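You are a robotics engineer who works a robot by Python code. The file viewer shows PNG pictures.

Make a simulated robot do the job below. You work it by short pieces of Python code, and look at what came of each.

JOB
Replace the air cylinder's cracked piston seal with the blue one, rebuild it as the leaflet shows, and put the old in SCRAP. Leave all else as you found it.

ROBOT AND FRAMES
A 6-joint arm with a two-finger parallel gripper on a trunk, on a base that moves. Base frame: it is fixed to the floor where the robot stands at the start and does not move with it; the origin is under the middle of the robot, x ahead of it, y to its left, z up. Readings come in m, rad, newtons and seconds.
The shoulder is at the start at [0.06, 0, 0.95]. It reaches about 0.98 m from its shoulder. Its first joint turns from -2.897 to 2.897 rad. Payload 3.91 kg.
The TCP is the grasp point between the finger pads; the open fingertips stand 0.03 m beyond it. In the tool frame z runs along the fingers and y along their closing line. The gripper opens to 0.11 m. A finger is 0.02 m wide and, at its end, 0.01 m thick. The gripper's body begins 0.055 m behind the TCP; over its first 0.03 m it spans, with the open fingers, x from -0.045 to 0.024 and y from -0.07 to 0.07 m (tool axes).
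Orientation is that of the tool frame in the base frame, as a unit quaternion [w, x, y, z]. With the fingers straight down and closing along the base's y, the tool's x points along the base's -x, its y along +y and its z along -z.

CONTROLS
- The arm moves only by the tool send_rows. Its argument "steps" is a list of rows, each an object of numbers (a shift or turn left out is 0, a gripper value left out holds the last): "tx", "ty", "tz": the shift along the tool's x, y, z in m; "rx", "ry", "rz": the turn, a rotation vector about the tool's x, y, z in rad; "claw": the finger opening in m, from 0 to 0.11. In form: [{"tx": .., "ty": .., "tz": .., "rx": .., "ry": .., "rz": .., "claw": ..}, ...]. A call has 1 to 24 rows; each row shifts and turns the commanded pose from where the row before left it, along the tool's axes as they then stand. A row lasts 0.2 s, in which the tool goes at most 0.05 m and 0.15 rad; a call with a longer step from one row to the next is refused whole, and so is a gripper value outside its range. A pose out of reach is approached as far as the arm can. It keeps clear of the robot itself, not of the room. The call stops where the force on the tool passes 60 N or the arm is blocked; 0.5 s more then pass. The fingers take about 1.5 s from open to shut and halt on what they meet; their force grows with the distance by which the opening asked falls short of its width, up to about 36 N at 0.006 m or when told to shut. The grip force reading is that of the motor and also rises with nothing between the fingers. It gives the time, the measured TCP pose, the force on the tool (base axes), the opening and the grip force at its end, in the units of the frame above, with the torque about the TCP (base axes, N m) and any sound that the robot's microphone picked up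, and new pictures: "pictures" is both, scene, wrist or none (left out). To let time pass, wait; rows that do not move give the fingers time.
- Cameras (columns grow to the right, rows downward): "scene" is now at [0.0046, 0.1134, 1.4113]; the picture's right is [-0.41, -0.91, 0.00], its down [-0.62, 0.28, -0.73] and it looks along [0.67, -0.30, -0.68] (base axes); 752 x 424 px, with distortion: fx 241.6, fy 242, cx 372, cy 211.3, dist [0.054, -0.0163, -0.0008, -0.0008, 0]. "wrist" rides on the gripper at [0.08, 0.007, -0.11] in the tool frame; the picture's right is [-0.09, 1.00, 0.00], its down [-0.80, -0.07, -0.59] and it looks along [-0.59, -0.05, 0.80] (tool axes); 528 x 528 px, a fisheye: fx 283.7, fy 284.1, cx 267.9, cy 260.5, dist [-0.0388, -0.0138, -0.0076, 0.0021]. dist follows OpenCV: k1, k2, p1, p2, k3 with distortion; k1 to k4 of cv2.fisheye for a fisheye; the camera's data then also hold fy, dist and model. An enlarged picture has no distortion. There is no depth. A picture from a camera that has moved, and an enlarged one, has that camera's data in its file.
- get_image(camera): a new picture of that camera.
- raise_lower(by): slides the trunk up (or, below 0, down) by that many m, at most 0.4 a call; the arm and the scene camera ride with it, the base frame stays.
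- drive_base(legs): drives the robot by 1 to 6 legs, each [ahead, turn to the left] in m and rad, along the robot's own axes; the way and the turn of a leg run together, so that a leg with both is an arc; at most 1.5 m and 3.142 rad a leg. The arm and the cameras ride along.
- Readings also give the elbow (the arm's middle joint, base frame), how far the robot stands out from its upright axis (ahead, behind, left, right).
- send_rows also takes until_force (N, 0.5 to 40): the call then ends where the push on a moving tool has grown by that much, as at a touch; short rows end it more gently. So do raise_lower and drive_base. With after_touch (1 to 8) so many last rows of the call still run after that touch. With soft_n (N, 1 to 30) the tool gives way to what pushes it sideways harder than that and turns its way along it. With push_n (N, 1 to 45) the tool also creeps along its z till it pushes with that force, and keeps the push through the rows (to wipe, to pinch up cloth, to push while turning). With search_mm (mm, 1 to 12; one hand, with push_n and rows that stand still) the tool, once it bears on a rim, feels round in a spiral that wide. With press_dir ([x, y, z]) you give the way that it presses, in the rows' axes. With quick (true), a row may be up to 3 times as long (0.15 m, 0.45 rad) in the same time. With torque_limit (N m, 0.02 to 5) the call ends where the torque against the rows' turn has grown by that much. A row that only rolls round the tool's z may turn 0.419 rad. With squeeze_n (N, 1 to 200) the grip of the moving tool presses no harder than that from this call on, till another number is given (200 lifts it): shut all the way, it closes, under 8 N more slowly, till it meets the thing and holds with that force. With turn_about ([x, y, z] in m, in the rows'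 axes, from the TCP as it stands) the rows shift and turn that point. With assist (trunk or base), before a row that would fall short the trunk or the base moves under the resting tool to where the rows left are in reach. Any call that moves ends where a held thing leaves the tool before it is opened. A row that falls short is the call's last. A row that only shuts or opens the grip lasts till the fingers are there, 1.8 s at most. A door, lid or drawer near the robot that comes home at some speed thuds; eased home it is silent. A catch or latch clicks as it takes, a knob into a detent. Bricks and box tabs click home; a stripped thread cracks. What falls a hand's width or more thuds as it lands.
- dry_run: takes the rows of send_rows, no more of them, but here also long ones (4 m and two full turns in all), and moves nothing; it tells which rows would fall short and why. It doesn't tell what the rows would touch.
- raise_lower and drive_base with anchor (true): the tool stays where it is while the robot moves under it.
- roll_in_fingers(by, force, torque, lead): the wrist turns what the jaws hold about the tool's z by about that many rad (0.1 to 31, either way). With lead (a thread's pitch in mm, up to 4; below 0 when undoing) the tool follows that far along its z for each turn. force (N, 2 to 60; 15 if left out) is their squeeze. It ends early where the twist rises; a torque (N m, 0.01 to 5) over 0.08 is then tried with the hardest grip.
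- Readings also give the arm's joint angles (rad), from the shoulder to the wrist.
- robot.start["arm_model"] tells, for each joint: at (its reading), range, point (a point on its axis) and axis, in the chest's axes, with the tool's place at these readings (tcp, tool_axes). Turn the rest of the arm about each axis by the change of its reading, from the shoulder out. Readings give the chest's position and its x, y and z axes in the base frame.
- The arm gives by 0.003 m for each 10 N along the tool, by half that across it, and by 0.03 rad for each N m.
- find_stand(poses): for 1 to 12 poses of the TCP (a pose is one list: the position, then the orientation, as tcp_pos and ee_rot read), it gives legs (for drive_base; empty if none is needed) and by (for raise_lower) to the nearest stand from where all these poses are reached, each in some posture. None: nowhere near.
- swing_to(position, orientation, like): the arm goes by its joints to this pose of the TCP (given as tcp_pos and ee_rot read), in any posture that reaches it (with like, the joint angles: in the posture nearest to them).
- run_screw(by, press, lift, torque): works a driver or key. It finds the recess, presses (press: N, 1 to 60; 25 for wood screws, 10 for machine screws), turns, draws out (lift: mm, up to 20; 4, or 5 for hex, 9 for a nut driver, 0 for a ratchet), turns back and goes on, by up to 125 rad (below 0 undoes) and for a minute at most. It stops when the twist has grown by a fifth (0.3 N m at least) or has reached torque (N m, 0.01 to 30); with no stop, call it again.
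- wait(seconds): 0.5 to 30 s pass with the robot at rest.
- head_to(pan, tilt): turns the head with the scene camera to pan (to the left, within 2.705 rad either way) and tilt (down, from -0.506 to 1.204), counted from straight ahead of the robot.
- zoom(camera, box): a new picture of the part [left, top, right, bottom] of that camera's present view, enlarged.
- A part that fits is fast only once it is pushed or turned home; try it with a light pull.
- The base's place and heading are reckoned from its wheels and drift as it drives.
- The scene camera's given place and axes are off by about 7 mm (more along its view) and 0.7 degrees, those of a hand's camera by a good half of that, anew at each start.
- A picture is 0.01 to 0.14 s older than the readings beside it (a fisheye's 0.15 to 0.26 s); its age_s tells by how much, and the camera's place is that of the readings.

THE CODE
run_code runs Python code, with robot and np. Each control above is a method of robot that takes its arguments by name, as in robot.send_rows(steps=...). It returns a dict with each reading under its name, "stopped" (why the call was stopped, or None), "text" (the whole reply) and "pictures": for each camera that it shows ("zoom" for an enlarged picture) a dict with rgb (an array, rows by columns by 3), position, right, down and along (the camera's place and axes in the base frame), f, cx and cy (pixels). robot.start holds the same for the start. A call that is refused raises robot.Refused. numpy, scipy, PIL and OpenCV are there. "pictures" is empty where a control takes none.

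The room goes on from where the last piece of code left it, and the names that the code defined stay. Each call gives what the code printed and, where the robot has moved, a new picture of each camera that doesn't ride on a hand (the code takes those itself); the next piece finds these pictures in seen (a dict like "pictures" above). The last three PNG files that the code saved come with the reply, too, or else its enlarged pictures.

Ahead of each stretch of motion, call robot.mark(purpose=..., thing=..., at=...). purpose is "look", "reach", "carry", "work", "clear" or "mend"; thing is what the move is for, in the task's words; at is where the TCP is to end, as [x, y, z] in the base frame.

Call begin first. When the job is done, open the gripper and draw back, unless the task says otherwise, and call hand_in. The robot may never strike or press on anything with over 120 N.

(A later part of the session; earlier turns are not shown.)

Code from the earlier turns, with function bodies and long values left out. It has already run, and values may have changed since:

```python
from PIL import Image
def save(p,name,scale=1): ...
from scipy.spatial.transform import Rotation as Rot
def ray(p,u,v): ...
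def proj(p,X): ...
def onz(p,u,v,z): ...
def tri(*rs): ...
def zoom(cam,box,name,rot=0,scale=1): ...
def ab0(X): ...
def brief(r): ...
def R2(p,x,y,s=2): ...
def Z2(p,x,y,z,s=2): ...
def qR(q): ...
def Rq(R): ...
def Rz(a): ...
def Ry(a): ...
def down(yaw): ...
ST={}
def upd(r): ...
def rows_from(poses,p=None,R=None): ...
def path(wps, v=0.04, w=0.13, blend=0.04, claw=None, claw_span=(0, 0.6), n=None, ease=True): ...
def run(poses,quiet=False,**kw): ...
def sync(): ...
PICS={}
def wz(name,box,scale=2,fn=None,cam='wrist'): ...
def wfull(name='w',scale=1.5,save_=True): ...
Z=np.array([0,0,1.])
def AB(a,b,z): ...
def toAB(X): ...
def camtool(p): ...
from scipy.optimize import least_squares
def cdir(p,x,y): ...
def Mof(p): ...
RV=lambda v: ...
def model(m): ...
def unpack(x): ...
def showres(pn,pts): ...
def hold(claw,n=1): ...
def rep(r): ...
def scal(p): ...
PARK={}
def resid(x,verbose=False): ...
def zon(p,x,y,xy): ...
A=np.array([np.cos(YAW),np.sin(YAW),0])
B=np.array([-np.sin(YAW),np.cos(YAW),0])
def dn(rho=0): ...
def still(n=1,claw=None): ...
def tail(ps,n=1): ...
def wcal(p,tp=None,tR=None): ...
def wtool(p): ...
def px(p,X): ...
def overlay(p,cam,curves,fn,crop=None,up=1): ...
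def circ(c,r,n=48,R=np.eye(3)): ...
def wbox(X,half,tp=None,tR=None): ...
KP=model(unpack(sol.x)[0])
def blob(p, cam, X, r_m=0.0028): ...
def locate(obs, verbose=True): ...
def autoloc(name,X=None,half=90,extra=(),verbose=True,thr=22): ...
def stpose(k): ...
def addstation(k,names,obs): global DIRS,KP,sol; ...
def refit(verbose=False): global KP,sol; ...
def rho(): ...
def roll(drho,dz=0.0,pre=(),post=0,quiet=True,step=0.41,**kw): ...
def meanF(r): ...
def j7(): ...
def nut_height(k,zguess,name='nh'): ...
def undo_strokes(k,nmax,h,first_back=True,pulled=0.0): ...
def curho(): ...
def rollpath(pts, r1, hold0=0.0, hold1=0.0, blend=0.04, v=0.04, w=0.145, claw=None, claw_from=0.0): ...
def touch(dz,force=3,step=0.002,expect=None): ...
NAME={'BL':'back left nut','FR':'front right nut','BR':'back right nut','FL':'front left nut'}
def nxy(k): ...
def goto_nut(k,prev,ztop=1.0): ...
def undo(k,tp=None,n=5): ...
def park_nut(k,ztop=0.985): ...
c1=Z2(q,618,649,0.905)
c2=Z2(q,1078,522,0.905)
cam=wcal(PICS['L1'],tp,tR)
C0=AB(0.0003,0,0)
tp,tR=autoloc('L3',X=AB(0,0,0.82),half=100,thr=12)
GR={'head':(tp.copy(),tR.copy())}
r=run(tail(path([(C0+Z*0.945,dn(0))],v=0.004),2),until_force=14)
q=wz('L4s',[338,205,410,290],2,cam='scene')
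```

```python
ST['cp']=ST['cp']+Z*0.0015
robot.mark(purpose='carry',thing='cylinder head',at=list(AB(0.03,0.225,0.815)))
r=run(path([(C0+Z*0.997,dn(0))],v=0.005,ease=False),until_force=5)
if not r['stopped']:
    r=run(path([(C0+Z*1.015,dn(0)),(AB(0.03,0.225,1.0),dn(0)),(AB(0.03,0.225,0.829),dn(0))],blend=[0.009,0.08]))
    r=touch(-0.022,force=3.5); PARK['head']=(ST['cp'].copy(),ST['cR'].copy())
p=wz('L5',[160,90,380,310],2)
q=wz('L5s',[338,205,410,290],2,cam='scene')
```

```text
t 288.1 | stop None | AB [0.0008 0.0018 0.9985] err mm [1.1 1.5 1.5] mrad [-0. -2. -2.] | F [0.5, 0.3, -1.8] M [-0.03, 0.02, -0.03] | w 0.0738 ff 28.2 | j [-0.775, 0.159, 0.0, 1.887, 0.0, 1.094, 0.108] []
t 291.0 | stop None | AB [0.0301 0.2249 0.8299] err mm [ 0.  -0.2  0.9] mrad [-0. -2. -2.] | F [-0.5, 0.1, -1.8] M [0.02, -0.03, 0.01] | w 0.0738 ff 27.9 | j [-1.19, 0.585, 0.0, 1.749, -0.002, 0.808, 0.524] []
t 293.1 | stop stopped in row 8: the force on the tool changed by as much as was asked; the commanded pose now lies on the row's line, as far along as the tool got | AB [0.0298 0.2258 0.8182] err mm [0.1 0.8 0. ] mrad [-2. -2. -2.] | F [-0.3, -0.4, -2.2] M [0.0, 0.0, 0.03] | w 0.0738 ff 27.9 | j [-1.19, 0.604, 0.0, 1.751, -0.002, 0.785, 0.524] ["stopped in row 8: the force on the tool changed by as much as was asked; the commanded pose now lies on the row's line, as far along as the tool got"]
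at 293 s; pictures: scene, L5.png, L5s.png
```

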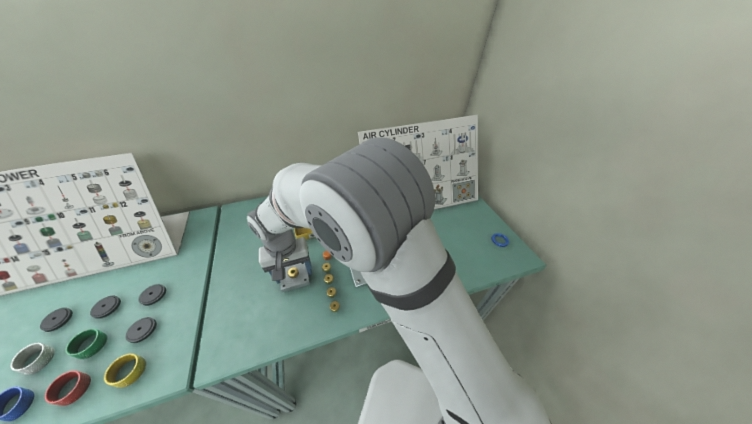

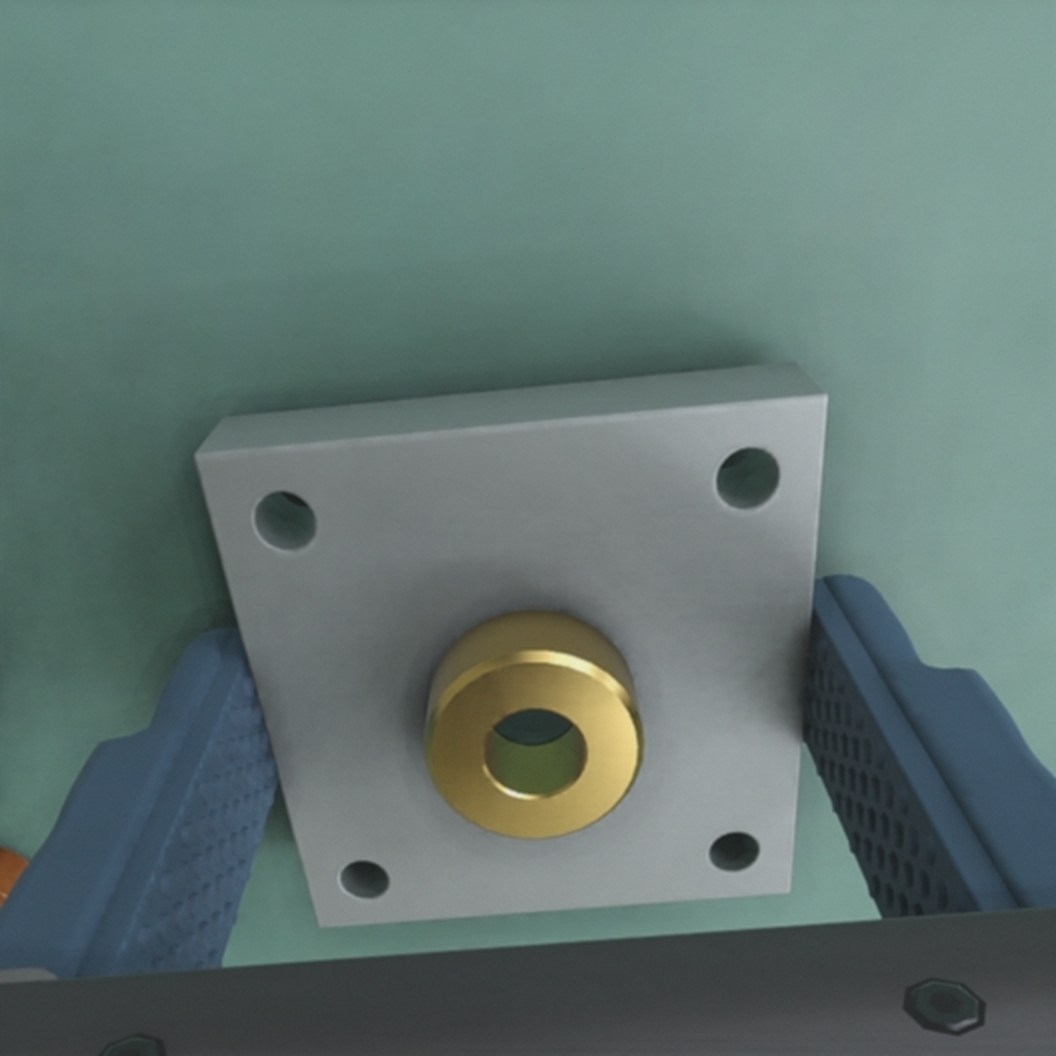

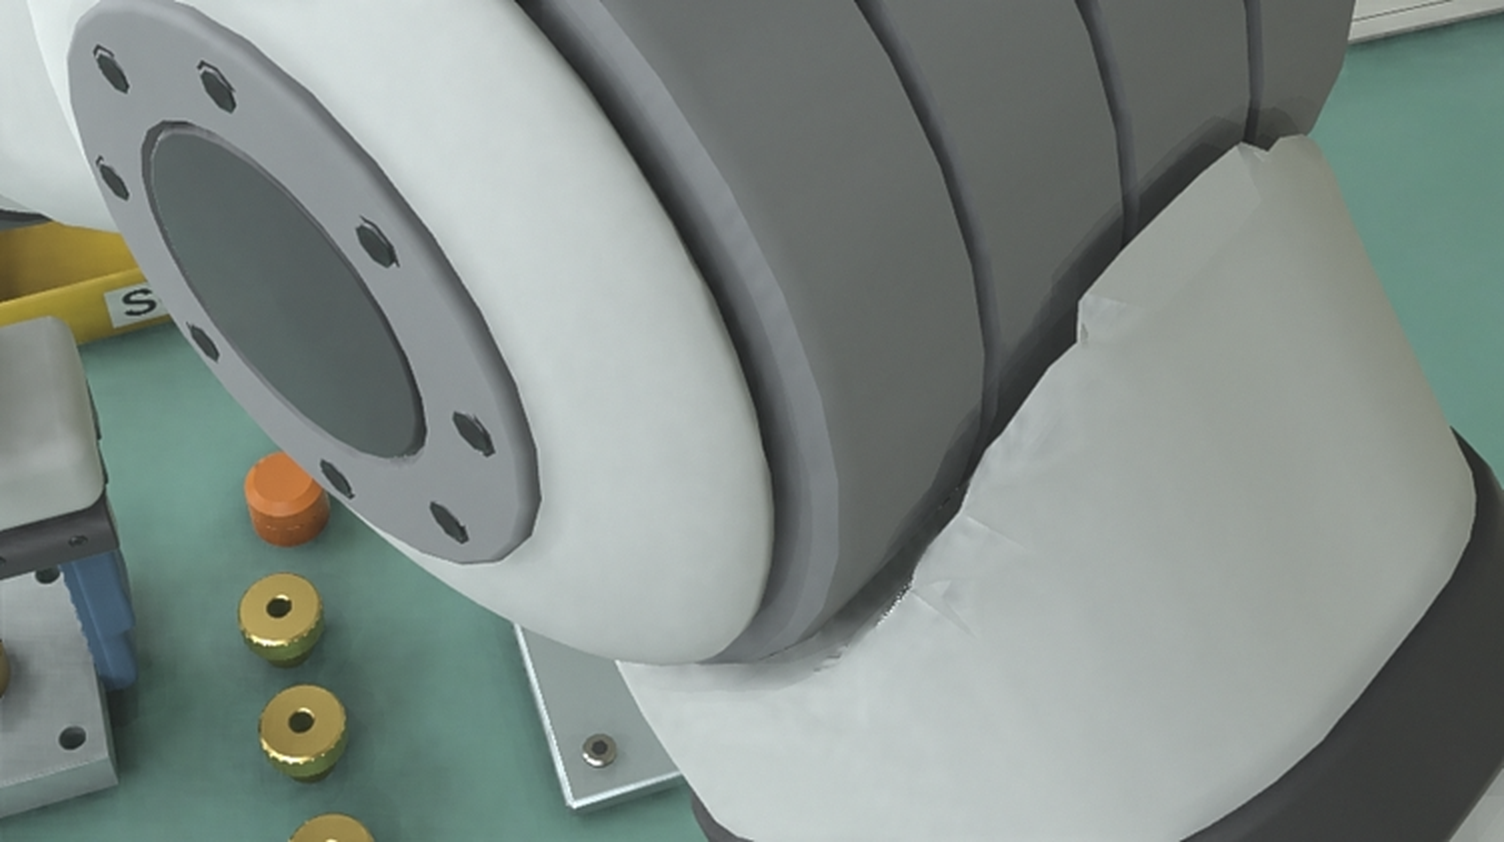

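```python
robot.mark(purpose='clear',thing='cylinder head',at=list(ST['cp']+Z*0.04))
r=run([(ST['cp']-Z*0.0008,ST['cR'],None)]*2+[(ST['cp']-Z*0.0008,ST['cR'],0.084)])
PARK['head']=(ST['cp'].copy(),ST['cR'].copy())
robot.mark(purpose='reach',thing='barrel',at=list(C0+Z*0.905))
p0=ST['cp'].copy()
ps=path([(p0*[1,1,0]+Z*1.0,dn(0)),(C0+Z*1.0,dn(0)),(C0+Z*0.93,dn(0))],blend=[0.07,0.015],claw=0.069,claw_span=(0.4,1))
r=run(tail(ps,3))
tp,tR=autoloc('M1',X=AB(0,0,0.85),half=100,thr=12)
q=wz('M1s',[338,205,410,290],2,cam='scene')
```

```text
t 294.0 | stop None | AB [0.0299 0.2259 0.8181] err mm [0.2 0.8 0.7] mrad [-0. -2. -2.] | F [-0.1, 0.0, -0.4] M [0.02, 0.0, -0.01] | w 0.0838 ff 0.2 | j [-1.189, 0.604, 0.0, 1.751, -0.002, 0.785, 0.524] ['mean force: [-0.04, -0.12, -0.62]']
t 297.5 | stop None | AB [-0.0013  0.0011  0.9293] err mm [-1.1  1.6 -0.7] mrad [ 7.  3. -2.] | F [0.6, -0.2, 0.3] M [0.01, 0.01, -0.03] | w 0.0684 ff 0.1 | j [-0.771, 0.236, 0.0, 1.991, 0.005, 0.918, 0.103] ['mean force: [-0.06, -0.28, 0.2]']
screws [(824, 235), (207, 300), (804, 666), (298, 712)]
true AB [-0.0006 -0.0002  0.9282] true-cmd mm (A,B,z) [-0.87 -0.16 -1.76] rot [ 5.3  2.2 -0.1] | from reading [ 0.3 -0.2 -1.  -0.3 -0.1  1. ] res [-0.8 -0.1  0.3  0.2 -0.1 -0.4  0.7  0.1]
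at 298 s; pictures: scene, M1.png, M1s.png
```

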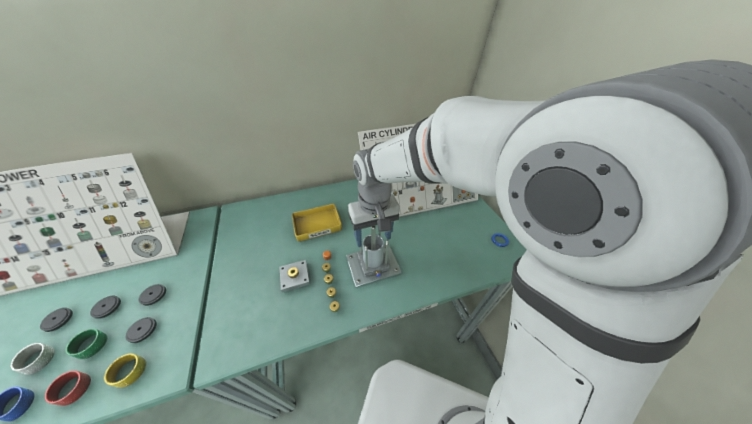

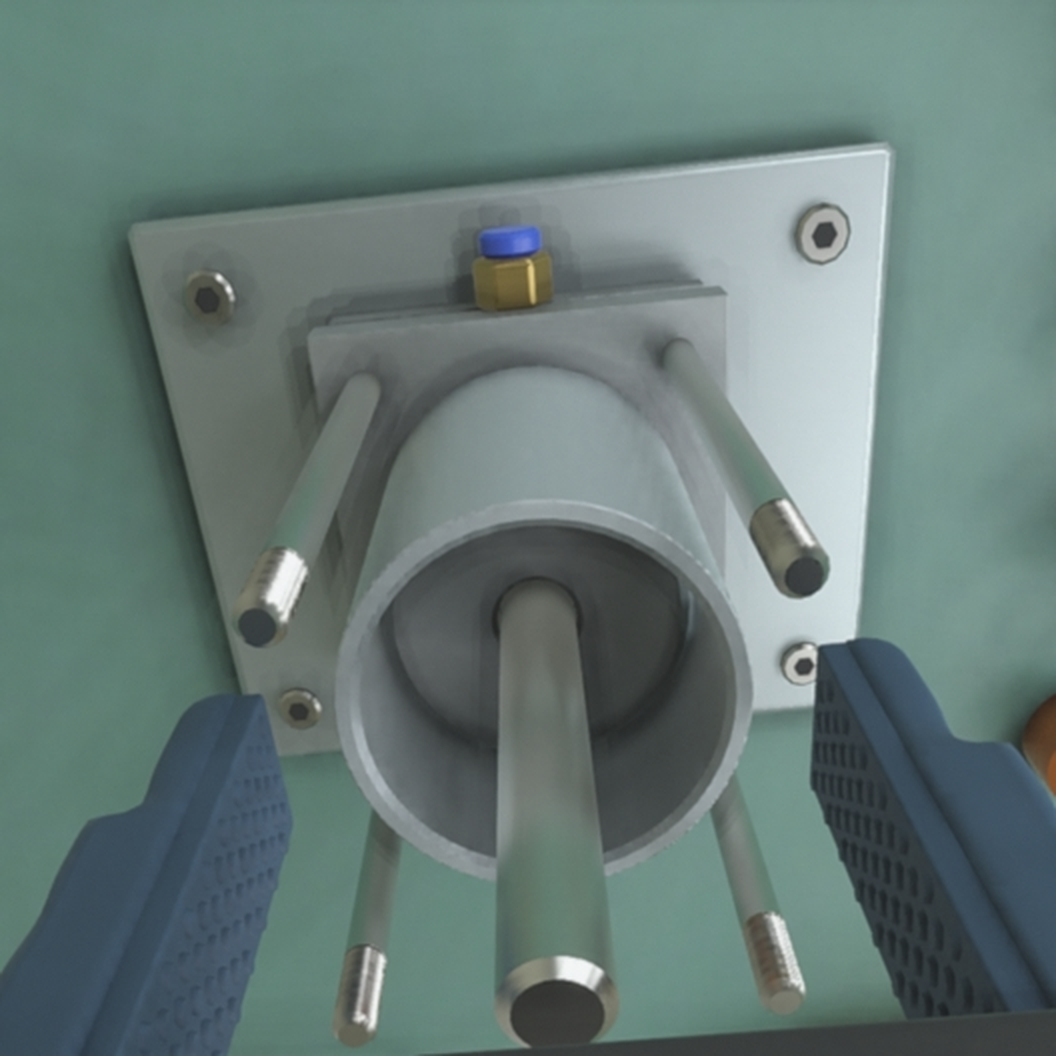

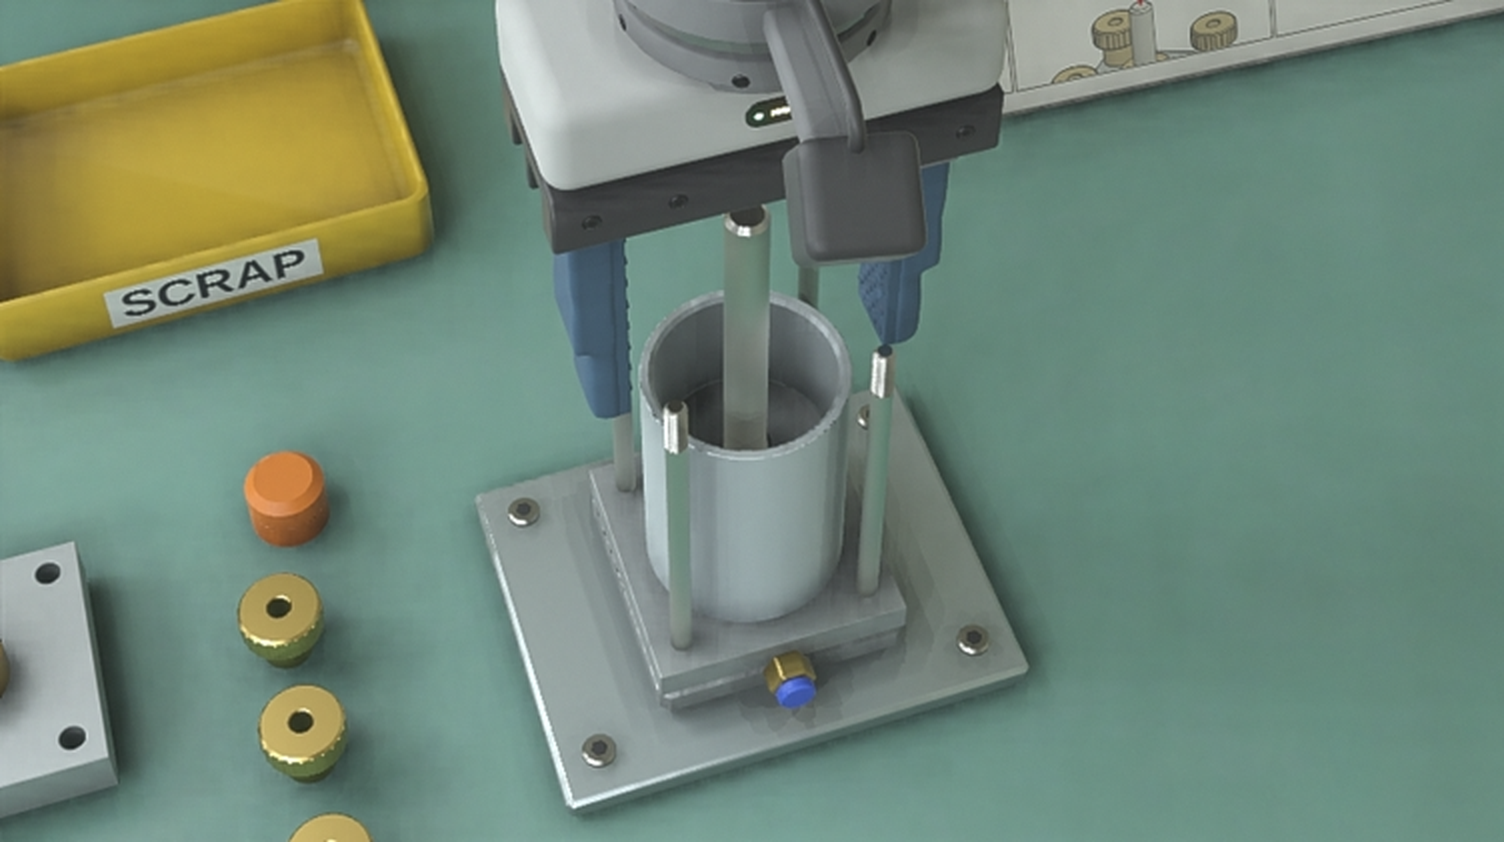

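```python
r=run(tail(path([(C0+Z*0.9055+A*0.0003,dn(0))],v=0.008,claw=0.065),1),quiet=True)
r=run(hold(0.0)+still(4),squeeze_n=25)
p=wz('M2',[160,90,380,310],2)
tp,tR=autoloc('M3',X=AB(0,0,0.82),half=100,thr=12); GR['barrel']=(tp.copy(),tR.copy())
robot.mark(purpose='work',thing='barrel',at=list(C0+Z*0.955))
r=run(tail(path([(C0+Z*0.955+A*0.0003,dn(0))],v=0.005,ease=False),2),until_force=12)
q=wz('M4s',[345,215,403,290],2,cam='scene')
p=wz('M4',[190,110,350,270],2)
```

```text
t 300.9 | stop None | AB [0.0007 0.001  0.9053] err mm [ 0.4  0.9 -0.2] mrad [-0. -2. -2.] | F [1.1, -1.6, 0.2] M [-0.07, -0.14, -0.04] | w 0.057 ff 21.8 | j [-0.775, 0.271, 0.0, 2.019, 0.002, 0.848, 0.106] ['mean force: [0.63, -0.78, -0.05]']
screws [(843, 279), (172, 349), (817, 731)]
true AB [0.0008 0.0002 0.9051] true-cmd mm (A,B,z) [ 0.15  0.23 -0.43] rot [ 0.9 -4.1 -2.5] | from reading [-0.5  0.2 -0.6  0.4 -0.8 -1. ] res [-1.1 -2.3  2.1 -0.5 -1.2  2.9]
t 303.5 | stop None | AB [-0.0005  0.0008  0.955 ] err mm [-0.8  1.1  0. ] mrad [ 6. -1. -0.] | F [0.6, -0.4, -1.6] M [-0.02, -0.02, -0.01] | w 0.057 ff 21.0 | j [-0.773, 0.204, 0.0, 1.951, 0.003, 0.986, 0.105] ['mean force: [0.12, 0.18, -1.11]']
at 304 s; pictures: scene, M3.png, M4s.png, M4.png
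```

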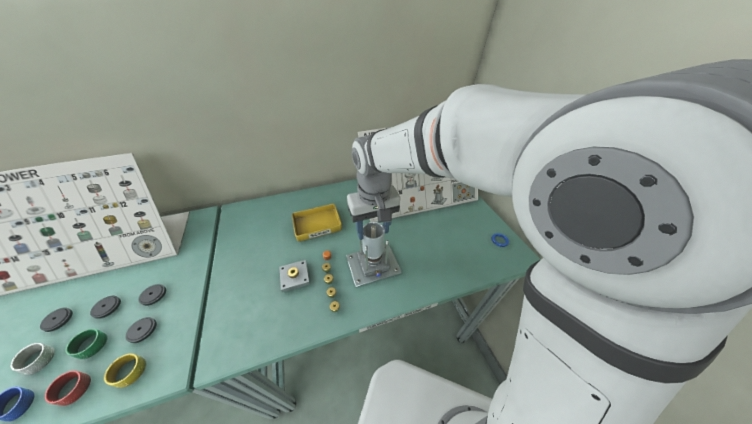

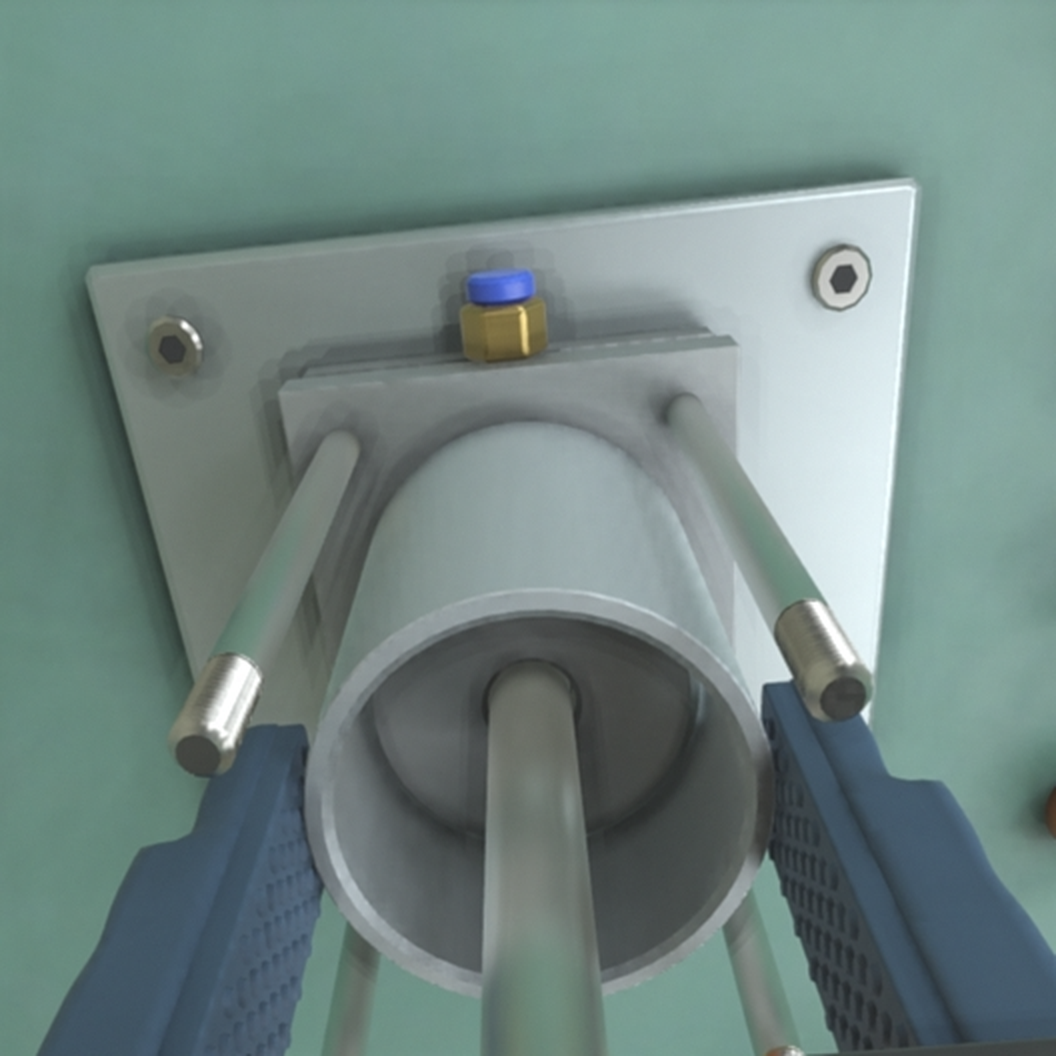

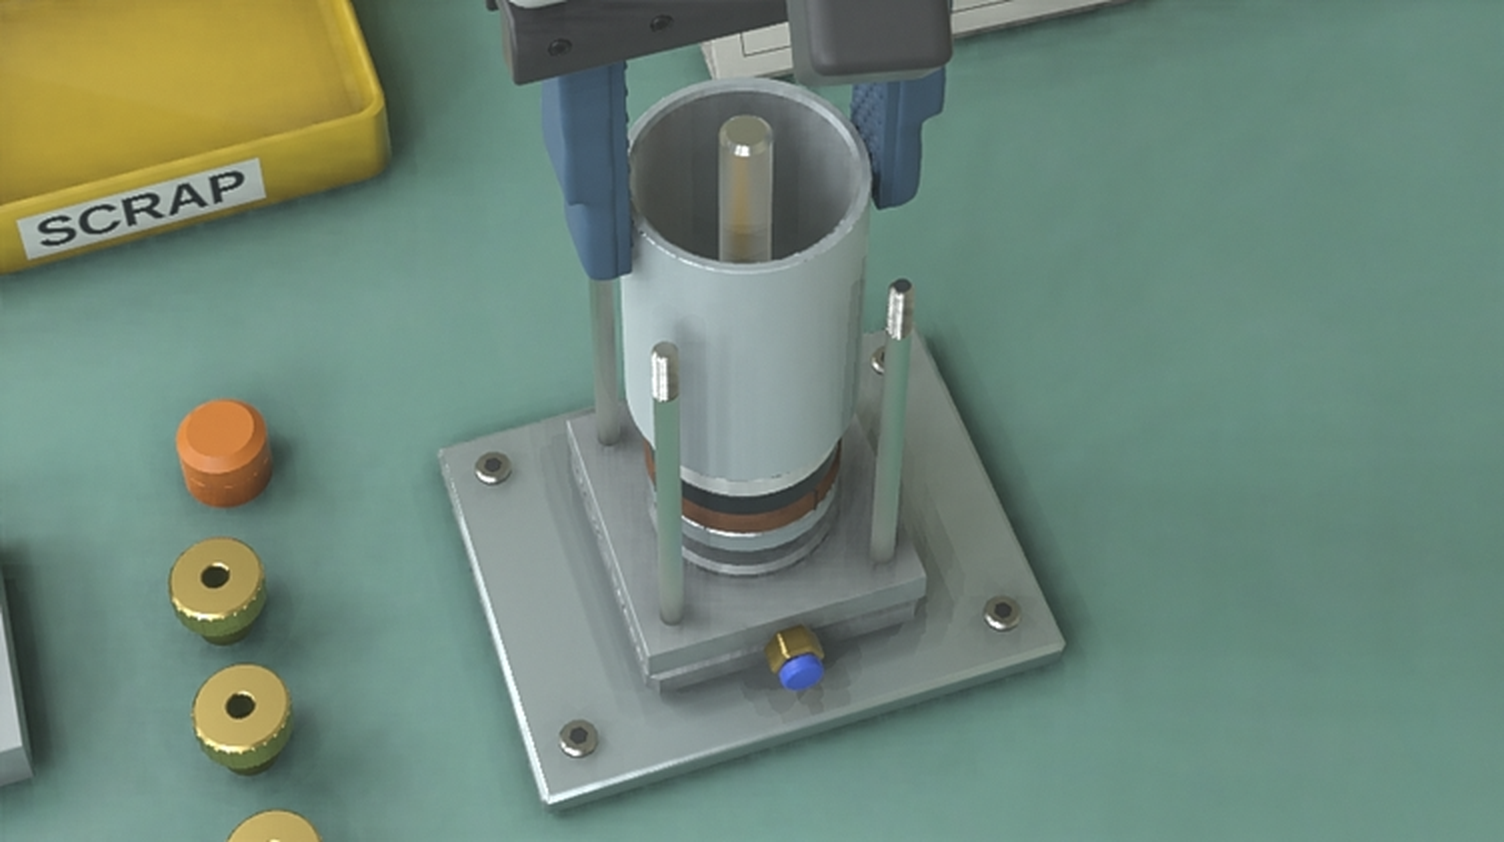

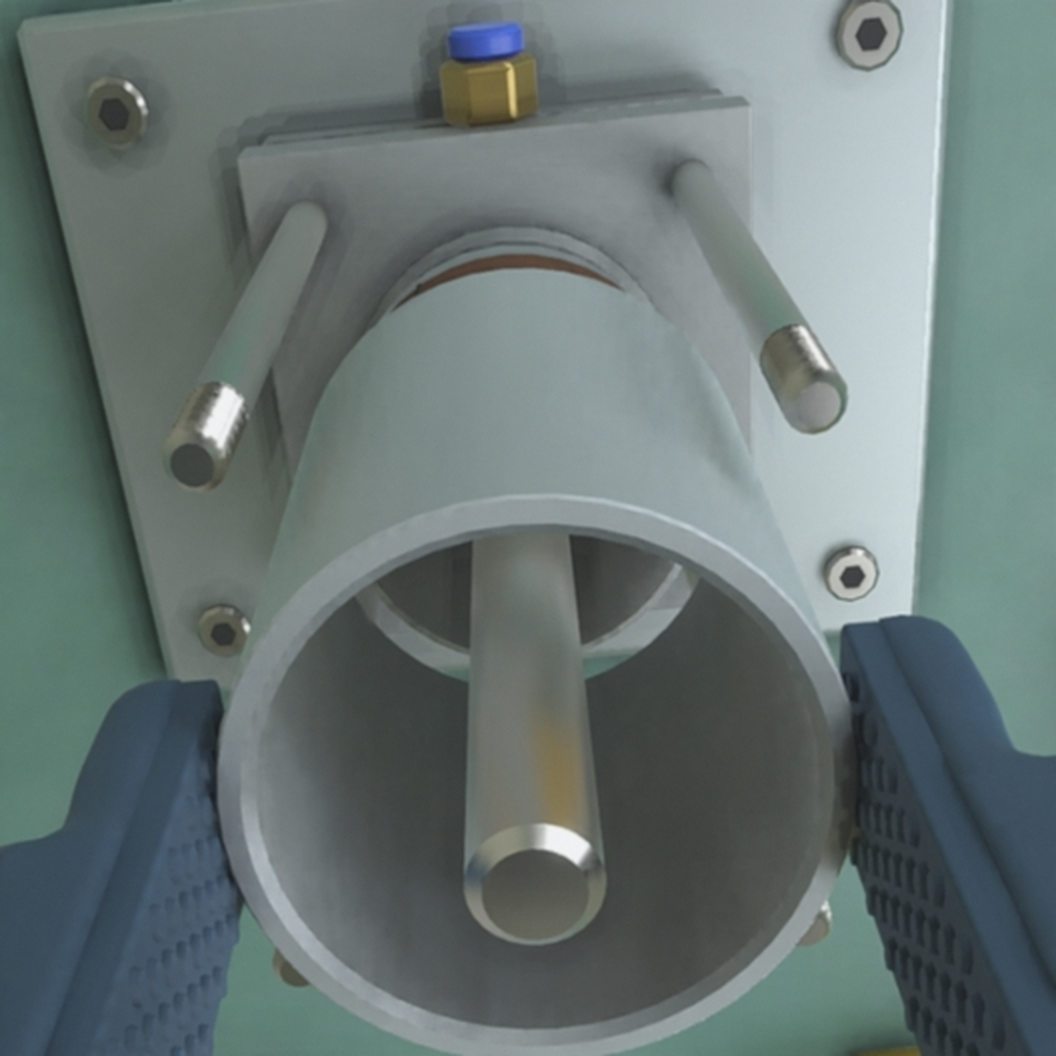

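```python
q=scal(PICS['M4s']); print('block top',zon(q,671,620,KP['nFL']),zon(q,882,557,KP['nFR']))
robot.mark(purpose='carry',thing='barrel',at=list(AB(-0.08,0.23,0.879)))
r=run(path([(C0+Z*1.085,dn(0)),(AB(-0.08,0.23,1.06),dn(0)),(AB(-0.08,0.23,0.889),dn(0))],blend=[0.015,0.08],v=0.035))
r=touch(-0.02,force=3)
PARK['barrel']=(ST['cp'].copy(),ST['cR'].copy())
p=wz('M5',[160,90,380,310],2)
q=wz('M5s',[345,215,403,290],2,cam='scene')
```

```text
block top 0.8069581302948204 0.8080554714692795
t 307.5 | stop None | AB [-0.0803  0.2292  0.8891] err mm [-0.6 -0.7  0.1] mrad [ 4. -1.  2.] | F [0.4, -0.5, -0.9] M [-0.03, 0.01, 0.0] | w 0.057 ff 21.3 | j [-1.316, 0.318, 0.0, 2.0, 0.003, 0.824, 0.648] []
t 309.9 | stop stopped in row 10: the force on the tool changed by as much as was asked; the commanded pose now lies on the row's line, as far along as the tool got | AB [-0.0793  0.2305  0.8755] err mm [0.8 0.2 0. ] mrad [ 4.  1. -2.] | F [0.1, 0.4, -0.9] M [0.01, 0.0, 0.02] | w 0.057 ff 20.9 | j [-1.318, 0.34, 0.0, 2.014, 0.005, 0.789, 0.648] ["stopped in row 10: the force on the tool changed by as much as was asked; the commanded pose now lies on the row's line, as far along as the tool got"]
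at 310 s; pictures: scene, M5.png, M5s.png
```

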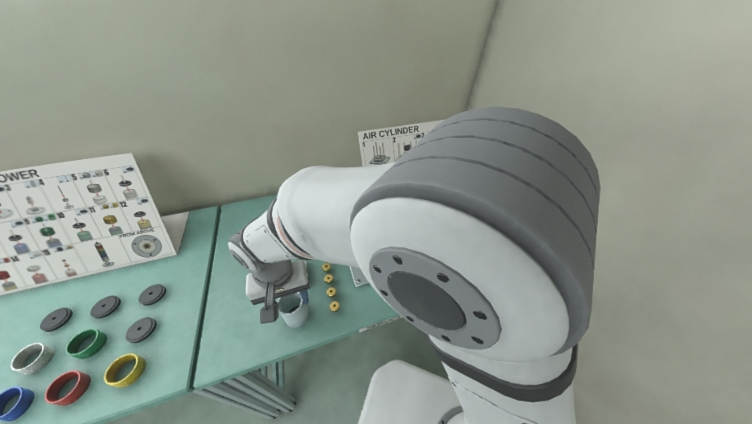

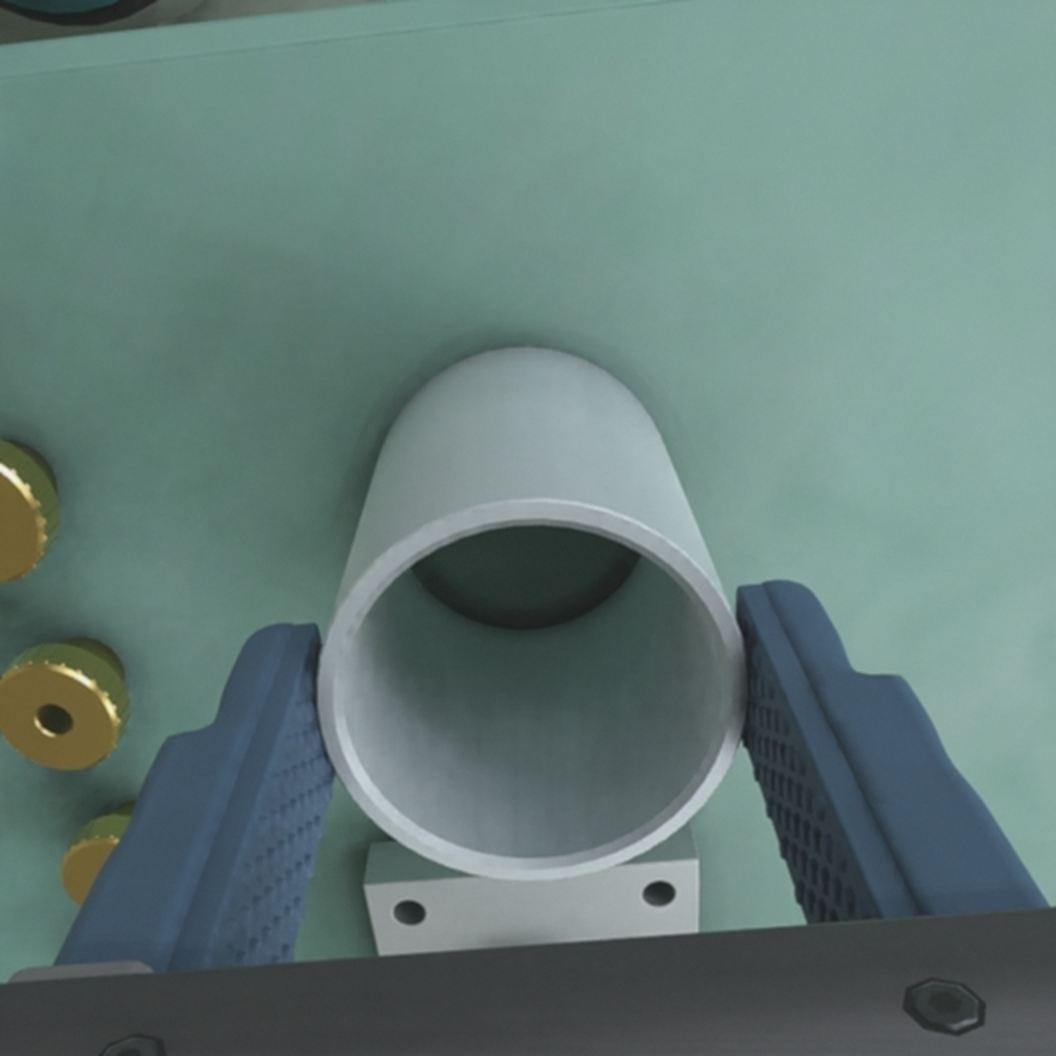

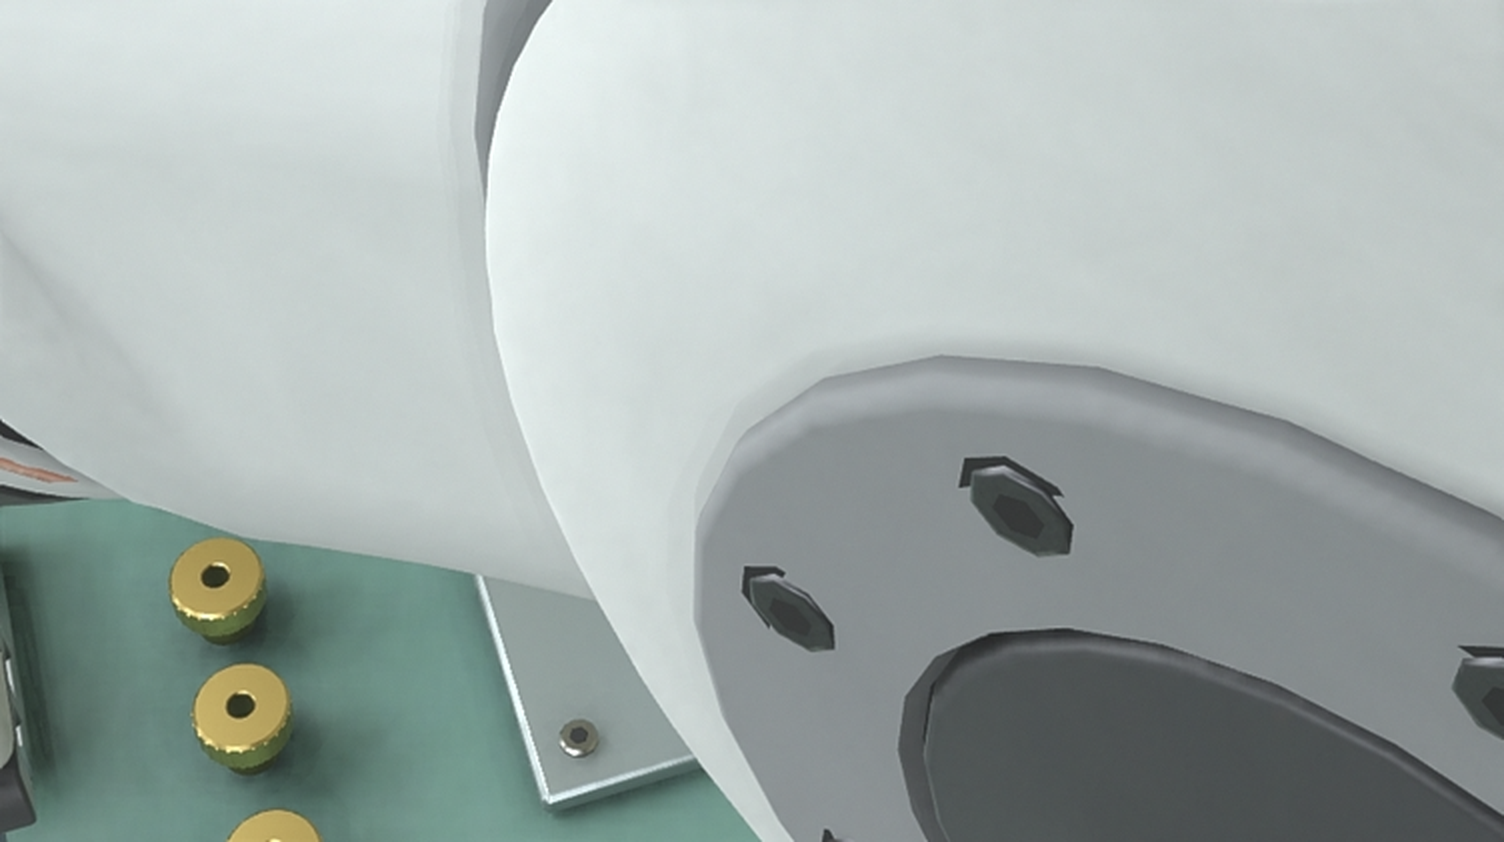

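```python
q=scal(PICS['M4s']); vd=(C0-q['position'])*[1,1,0]; vd/=np.linalg.norm(vd)
im=np.asarray(q['rgb']); 
for y in range(236,294): print(y,im[y,369:374].mean(0).round(),'%.4f'%zon(q,742,y*2+0.5,C0-vd*0.025))
Image.fromarray(im[205:300,305:440]).resize((1350,950),Image.BICUBIC).save('a.png')
AM=robot.start['arm_model']
def fk(j,trunk=0.0,pts=False):
    Rm=np.eye(3); t=np.zeros(3); P_=[]
    for i in range(7):
        pt=np.array(AM['point'][i]); P_.append(Rm@pt+t)
        ax=np.array(AM['axis'][i])
        if np.linalg.norm(ax)<0.1: continue
        Q=RV(ax/np.linalg.norm(ax)*(j[i]-AM['at'][i])); t=t+Rm@(pt-Q@pt); Rm=Rm@Q
    Rc=Rz(-1.0145); oc=np.array([0.0896,-0.1421,0.9482+trunk])
    p_=Rc@(Rm@np.array(AM['tcp'])+t)+oc; R_=Rc@Rm@np.array(AM['tool_axes']).T
    return (p_,R_,[Rc@x+oc for x in P_]) if pts else (p_,R_)
print(fk(ST['r']['joint angles'])[0],ST['p'])
IDX=[0,1,3,4,5,6]
def ik(p_,R_,j0,trunk=0.0):
    def f(x):
        j=np.zeros(7); j[IDX]=x; a,b=fk(j,trunk); return np.r_[a-p_,0.2*Rot.from_matrix(b@R_.T).as_rotvec()]
    s=least_squares(f,np.array(j0)[IDX]); j=np.zeros(7); j[IDX]=s.x; return j,np.linalg.norm(s.fun)
def slant(head,th):
    # heading (from the bench normal), lean from the vertical; camera on the upper side
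    h=np.cos(head)*A+np.sin(head)*B; z=h*np.sin(th)-Z*np.cos(th); x=h*np.cos(th)+Z*np.sin(th); return np.stack([x,np.cross(z,x),z],1)
def tcp_for(corner,R_): return corner-R_@np.array([-0.01,0,0.03])
for head in (np.pi/4,-np.pi/4):
  for trunk in (0,0.1,0.2):
    for zc in (0.83,0.97):
        R_=slant(head,np.radians(57)); p_=tcp_for(C0+Z*zc,R_)
        for j0 in ([-0.5,0.2,0,2.2,1.0,-1.0,1.5],[-0.5,0.2,0,2.2,-1.5,1.0,-1.5],[-0.9,0.2,0,2.2,1.5,1.0,1.5]):
            j,e=ik(p_,R_,j0,trunk); j[[4,6]]=(j[[4,6]]+np.pi)%(2*np.pi)-np.pi; print(round(head,2),trunk,zc,j.round(2),round(e,4))
```

```text
236 [150. 166. 167.] 0.8569
237 [150. 166. 167.] 0.8560
238 [151. 166. 167.] 0.8552
239 [149. 163. 164.] 0.8543
240 [143. 155. 155.] 0.8535
241 [162. 173. 172.] 0.8526
242 [165. 176. 174.] 0.8518
243 [165. 176. 174.] 0.8509
244 [166. 177. 175.] 0.8500
245 [165. 175. 174.] 0.8492
246 [168. 178. 177.] 0.8483
247 [171. 180. 179.] 0.8474
248 [79. 86. 87.] 0.8466
249 [54. 61. 62.] 0.8457
250 [51. 58. 60.] 0.8448
251 [53. 60. 62.] 0.8439
252 [54. 61. 62.] 0.8431
253 [54. 60. 61.] 0.8422
254 [54. 61. 61.] 0.8413
255 [54. 60. 60.] 0.8404
256 [55. 55. 53.] 0.8395
257 [79. 69. 62.] 0.8387
258 [105.  86.  74.] 0.8378
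259 [103.  80.  66.] 0.8369
260 [103.  81.  66.] 0.8360
261 [98. 77. 63.] 0.8351
262 [96. 76. 61.] 0.8342
263 [97. 77. 63.] 0.8333
264 [95. 77. 63.] 0.8324
265 [83. 70. 60.] 0.8315
266 [117. 113. 109.] 0.8306
267 [217. 223. 224.] 0.8297
268 [145. 157. 159.] 0.8288
269 [113. 127. 129.] 0.8279
270 [123. 137. 139.] 0.8270
271 [123. 138. 140.] 0.8261
272 [124. 140. 141.] 0.8252
273 [125. 140. 141.] 0.8243
274 [129. 144. 144.] 0.8234
275 [100. 112. 112.] 0.8225
276 [72. 81. 81.] 0.8215
277 [74. 81. 82.] 0.8206
278 [76. 82. 83.] 0.8197
279 [78. 84. 85.] 0.8188
280 [82. 88. 88.] 0.8178
281 [78. 84. 85.] 0.8169
282 [ 96. 103. 104.] 0.8160
283 [150. 158. 159.] 0.8151
284 [149. 157. 158.] 0.8141
285 [148. 156. 157.] 0.8132
286 [151. 159. 160.] 0.8123
287 [ 93. 101. 102.] 0.8113
288 [80. 86. 87.] 0.8104
289 [ 97. 103. 104.] 0.8094
290 [108. 114. 115.] 0.8085
291 [108. 115. 115.] 0.8076
292 [106. 113. 113.] 0.8066
293 [110. 118. 118.] 0.8057
[ 0.5578 -0.0557  0.8736] [ 0.5598 -0.0566  0.8755]
0.79 0 0.83 [-0.39  0.36  0.    2.48  1.87  0.88  0.34] 0.0
0.79 0 0.83 [-0.39  0.36  0.    2.48 -1.27 -0.88 -2.8 ] 0.0
0.79 0 0.83 [-0.39  0.36  0.    2.48  1.87  0.88  0.34] 0.0
0.79 0 0.97 [-0.39  0.    0.    2.38  1.46  0.83  0.96] 0.0
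0.79 0 0.97 [-0.39  0.    0.    2.38 -1.68 -0.83 -2.18] 0.0
0.79 0 0.97 [-0.39  0.    0.    2.38  1.46  0.83  0.96] 0.0
0.79 0.1 0.83 [-0.39  0.68  0.    2.45  2.07  0.99  0.01] 0.0
0.79 0.1 0.83 [-0.39  0.68  0.    2.45 -1.07 -0.99 -3.13] 0.0
0.79 0.1 0.83 [-0.39  0.68  0.    2.45  2.07  0.99  0.01] 0.0
0.79 0.1 0.97 [-0.39  0.25  0.    2.47  1.76  0.84  0.51] 0.0
0.79 0.1 0.97 [-0.39  0.25  0.    2.47 -1.38 -0.84 -2.63] 0.0
0.79 0.1 0.97 [-0.39  0.25  0.    2.47  1.76  0.84  0.51] 0.0
0.79 0.2 0.83 [-0.39  0.99  0.    2.34  2.17  1.09 -0.19] 0.0
0.79 0.2 0.83 [-0.39  0.99  0.    2.34 -0.97 -1.09  2.96] 0.0
0.79 0.2 0.83 [-0.39  0.99  0.    2.34  2.17  1.09 -0.19] 0.0
0.79 0.2 0.97 [-0.39  0.55  0.    2.47  2.01  0.94  0.13] 0.0
0.79 0.2 0.97 [-0.39  0.55  0.    2.47 -1.14 -0.94 -3.01] 0.0
0.79 0.2 0.97 [-0.39  0.55  0.    2.47  2.01  0.94  0.13] 0.0
-0.79 0 0.83 [-1.2   0.41  0.    2.37  1.56 -0.95  2.71] 0.0
-0.79 0 0.83 [-1.2   0.41  0.    2.37 -1.58  0.95 -0.43] 0.0
-0.79 0 0.83 [-1.2   0.41  0.    2.37  1.56 -0.95  2.71] 0.0
-0.79 0 0.97 [-1.2   0.09  0.    2.27  1.85 -1.01  2.21] 0.0
-0.79 0 0.97 [-1.2   0.09  0.    2.27 -1.29  1.01 -0.93] 0.0
-0.79 0 0.97 [-1.2   0.09  0.    2.27  1.85 -1.01  2.21] 0.0
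-0.79 0.1 0.83 [-1.2   0.7   0.    2.35  1.38 -0.97  3.03] 0.0
-0.79 0.1 0.83 [-1.2   0.7   0.    2.35 -1.76  0.97 -0.12] 0.0
-0.79 0.1 0.83 [-1.2   0.7   0.    2.35  1.38 -0.97  3.03] 0.0
-0.79 0.1 0.97 [-1.2   0.31  0.    2.36  1.65 -0.95  2.57] 0.0
-0.79 0.1 0.97 [-1.2   0.31  0.    2.36 -1.49  0.95 -0.57] 0.0
-0.79 0.1 0.97 [-1.2   0.31  0.    2.36  1.65 -0.95  2.57] 0.0
-0.79 0.2 0.83 [-1.2   0.98  0.    2.24  1.27 -1.02 -3.04] 0.0
-0.79 0.2 0.83 [-1.2   0.98  0.    2.24 -1.88  1.02  0.1 ] 0.0
-0.79 0.2 0.83 [-1.2   0.98  0.    2.24  1.27 -1.02 -3.04] 0.0
-0.79 0.2 0.97 [-1.2   0.58  0.    2.37  1.45 -0.96  2.91] 0.0
-0.79 0.2 0.97 [-1.2   0.58  0.    2.37 -1.69  0.96 -0.23] 0.0
-0.79 0.2 0.97 [-1.2   0.58  0.    2.37  1.45 -0.96  2.91] 0.0
at 310 s; pictures: a.png
```

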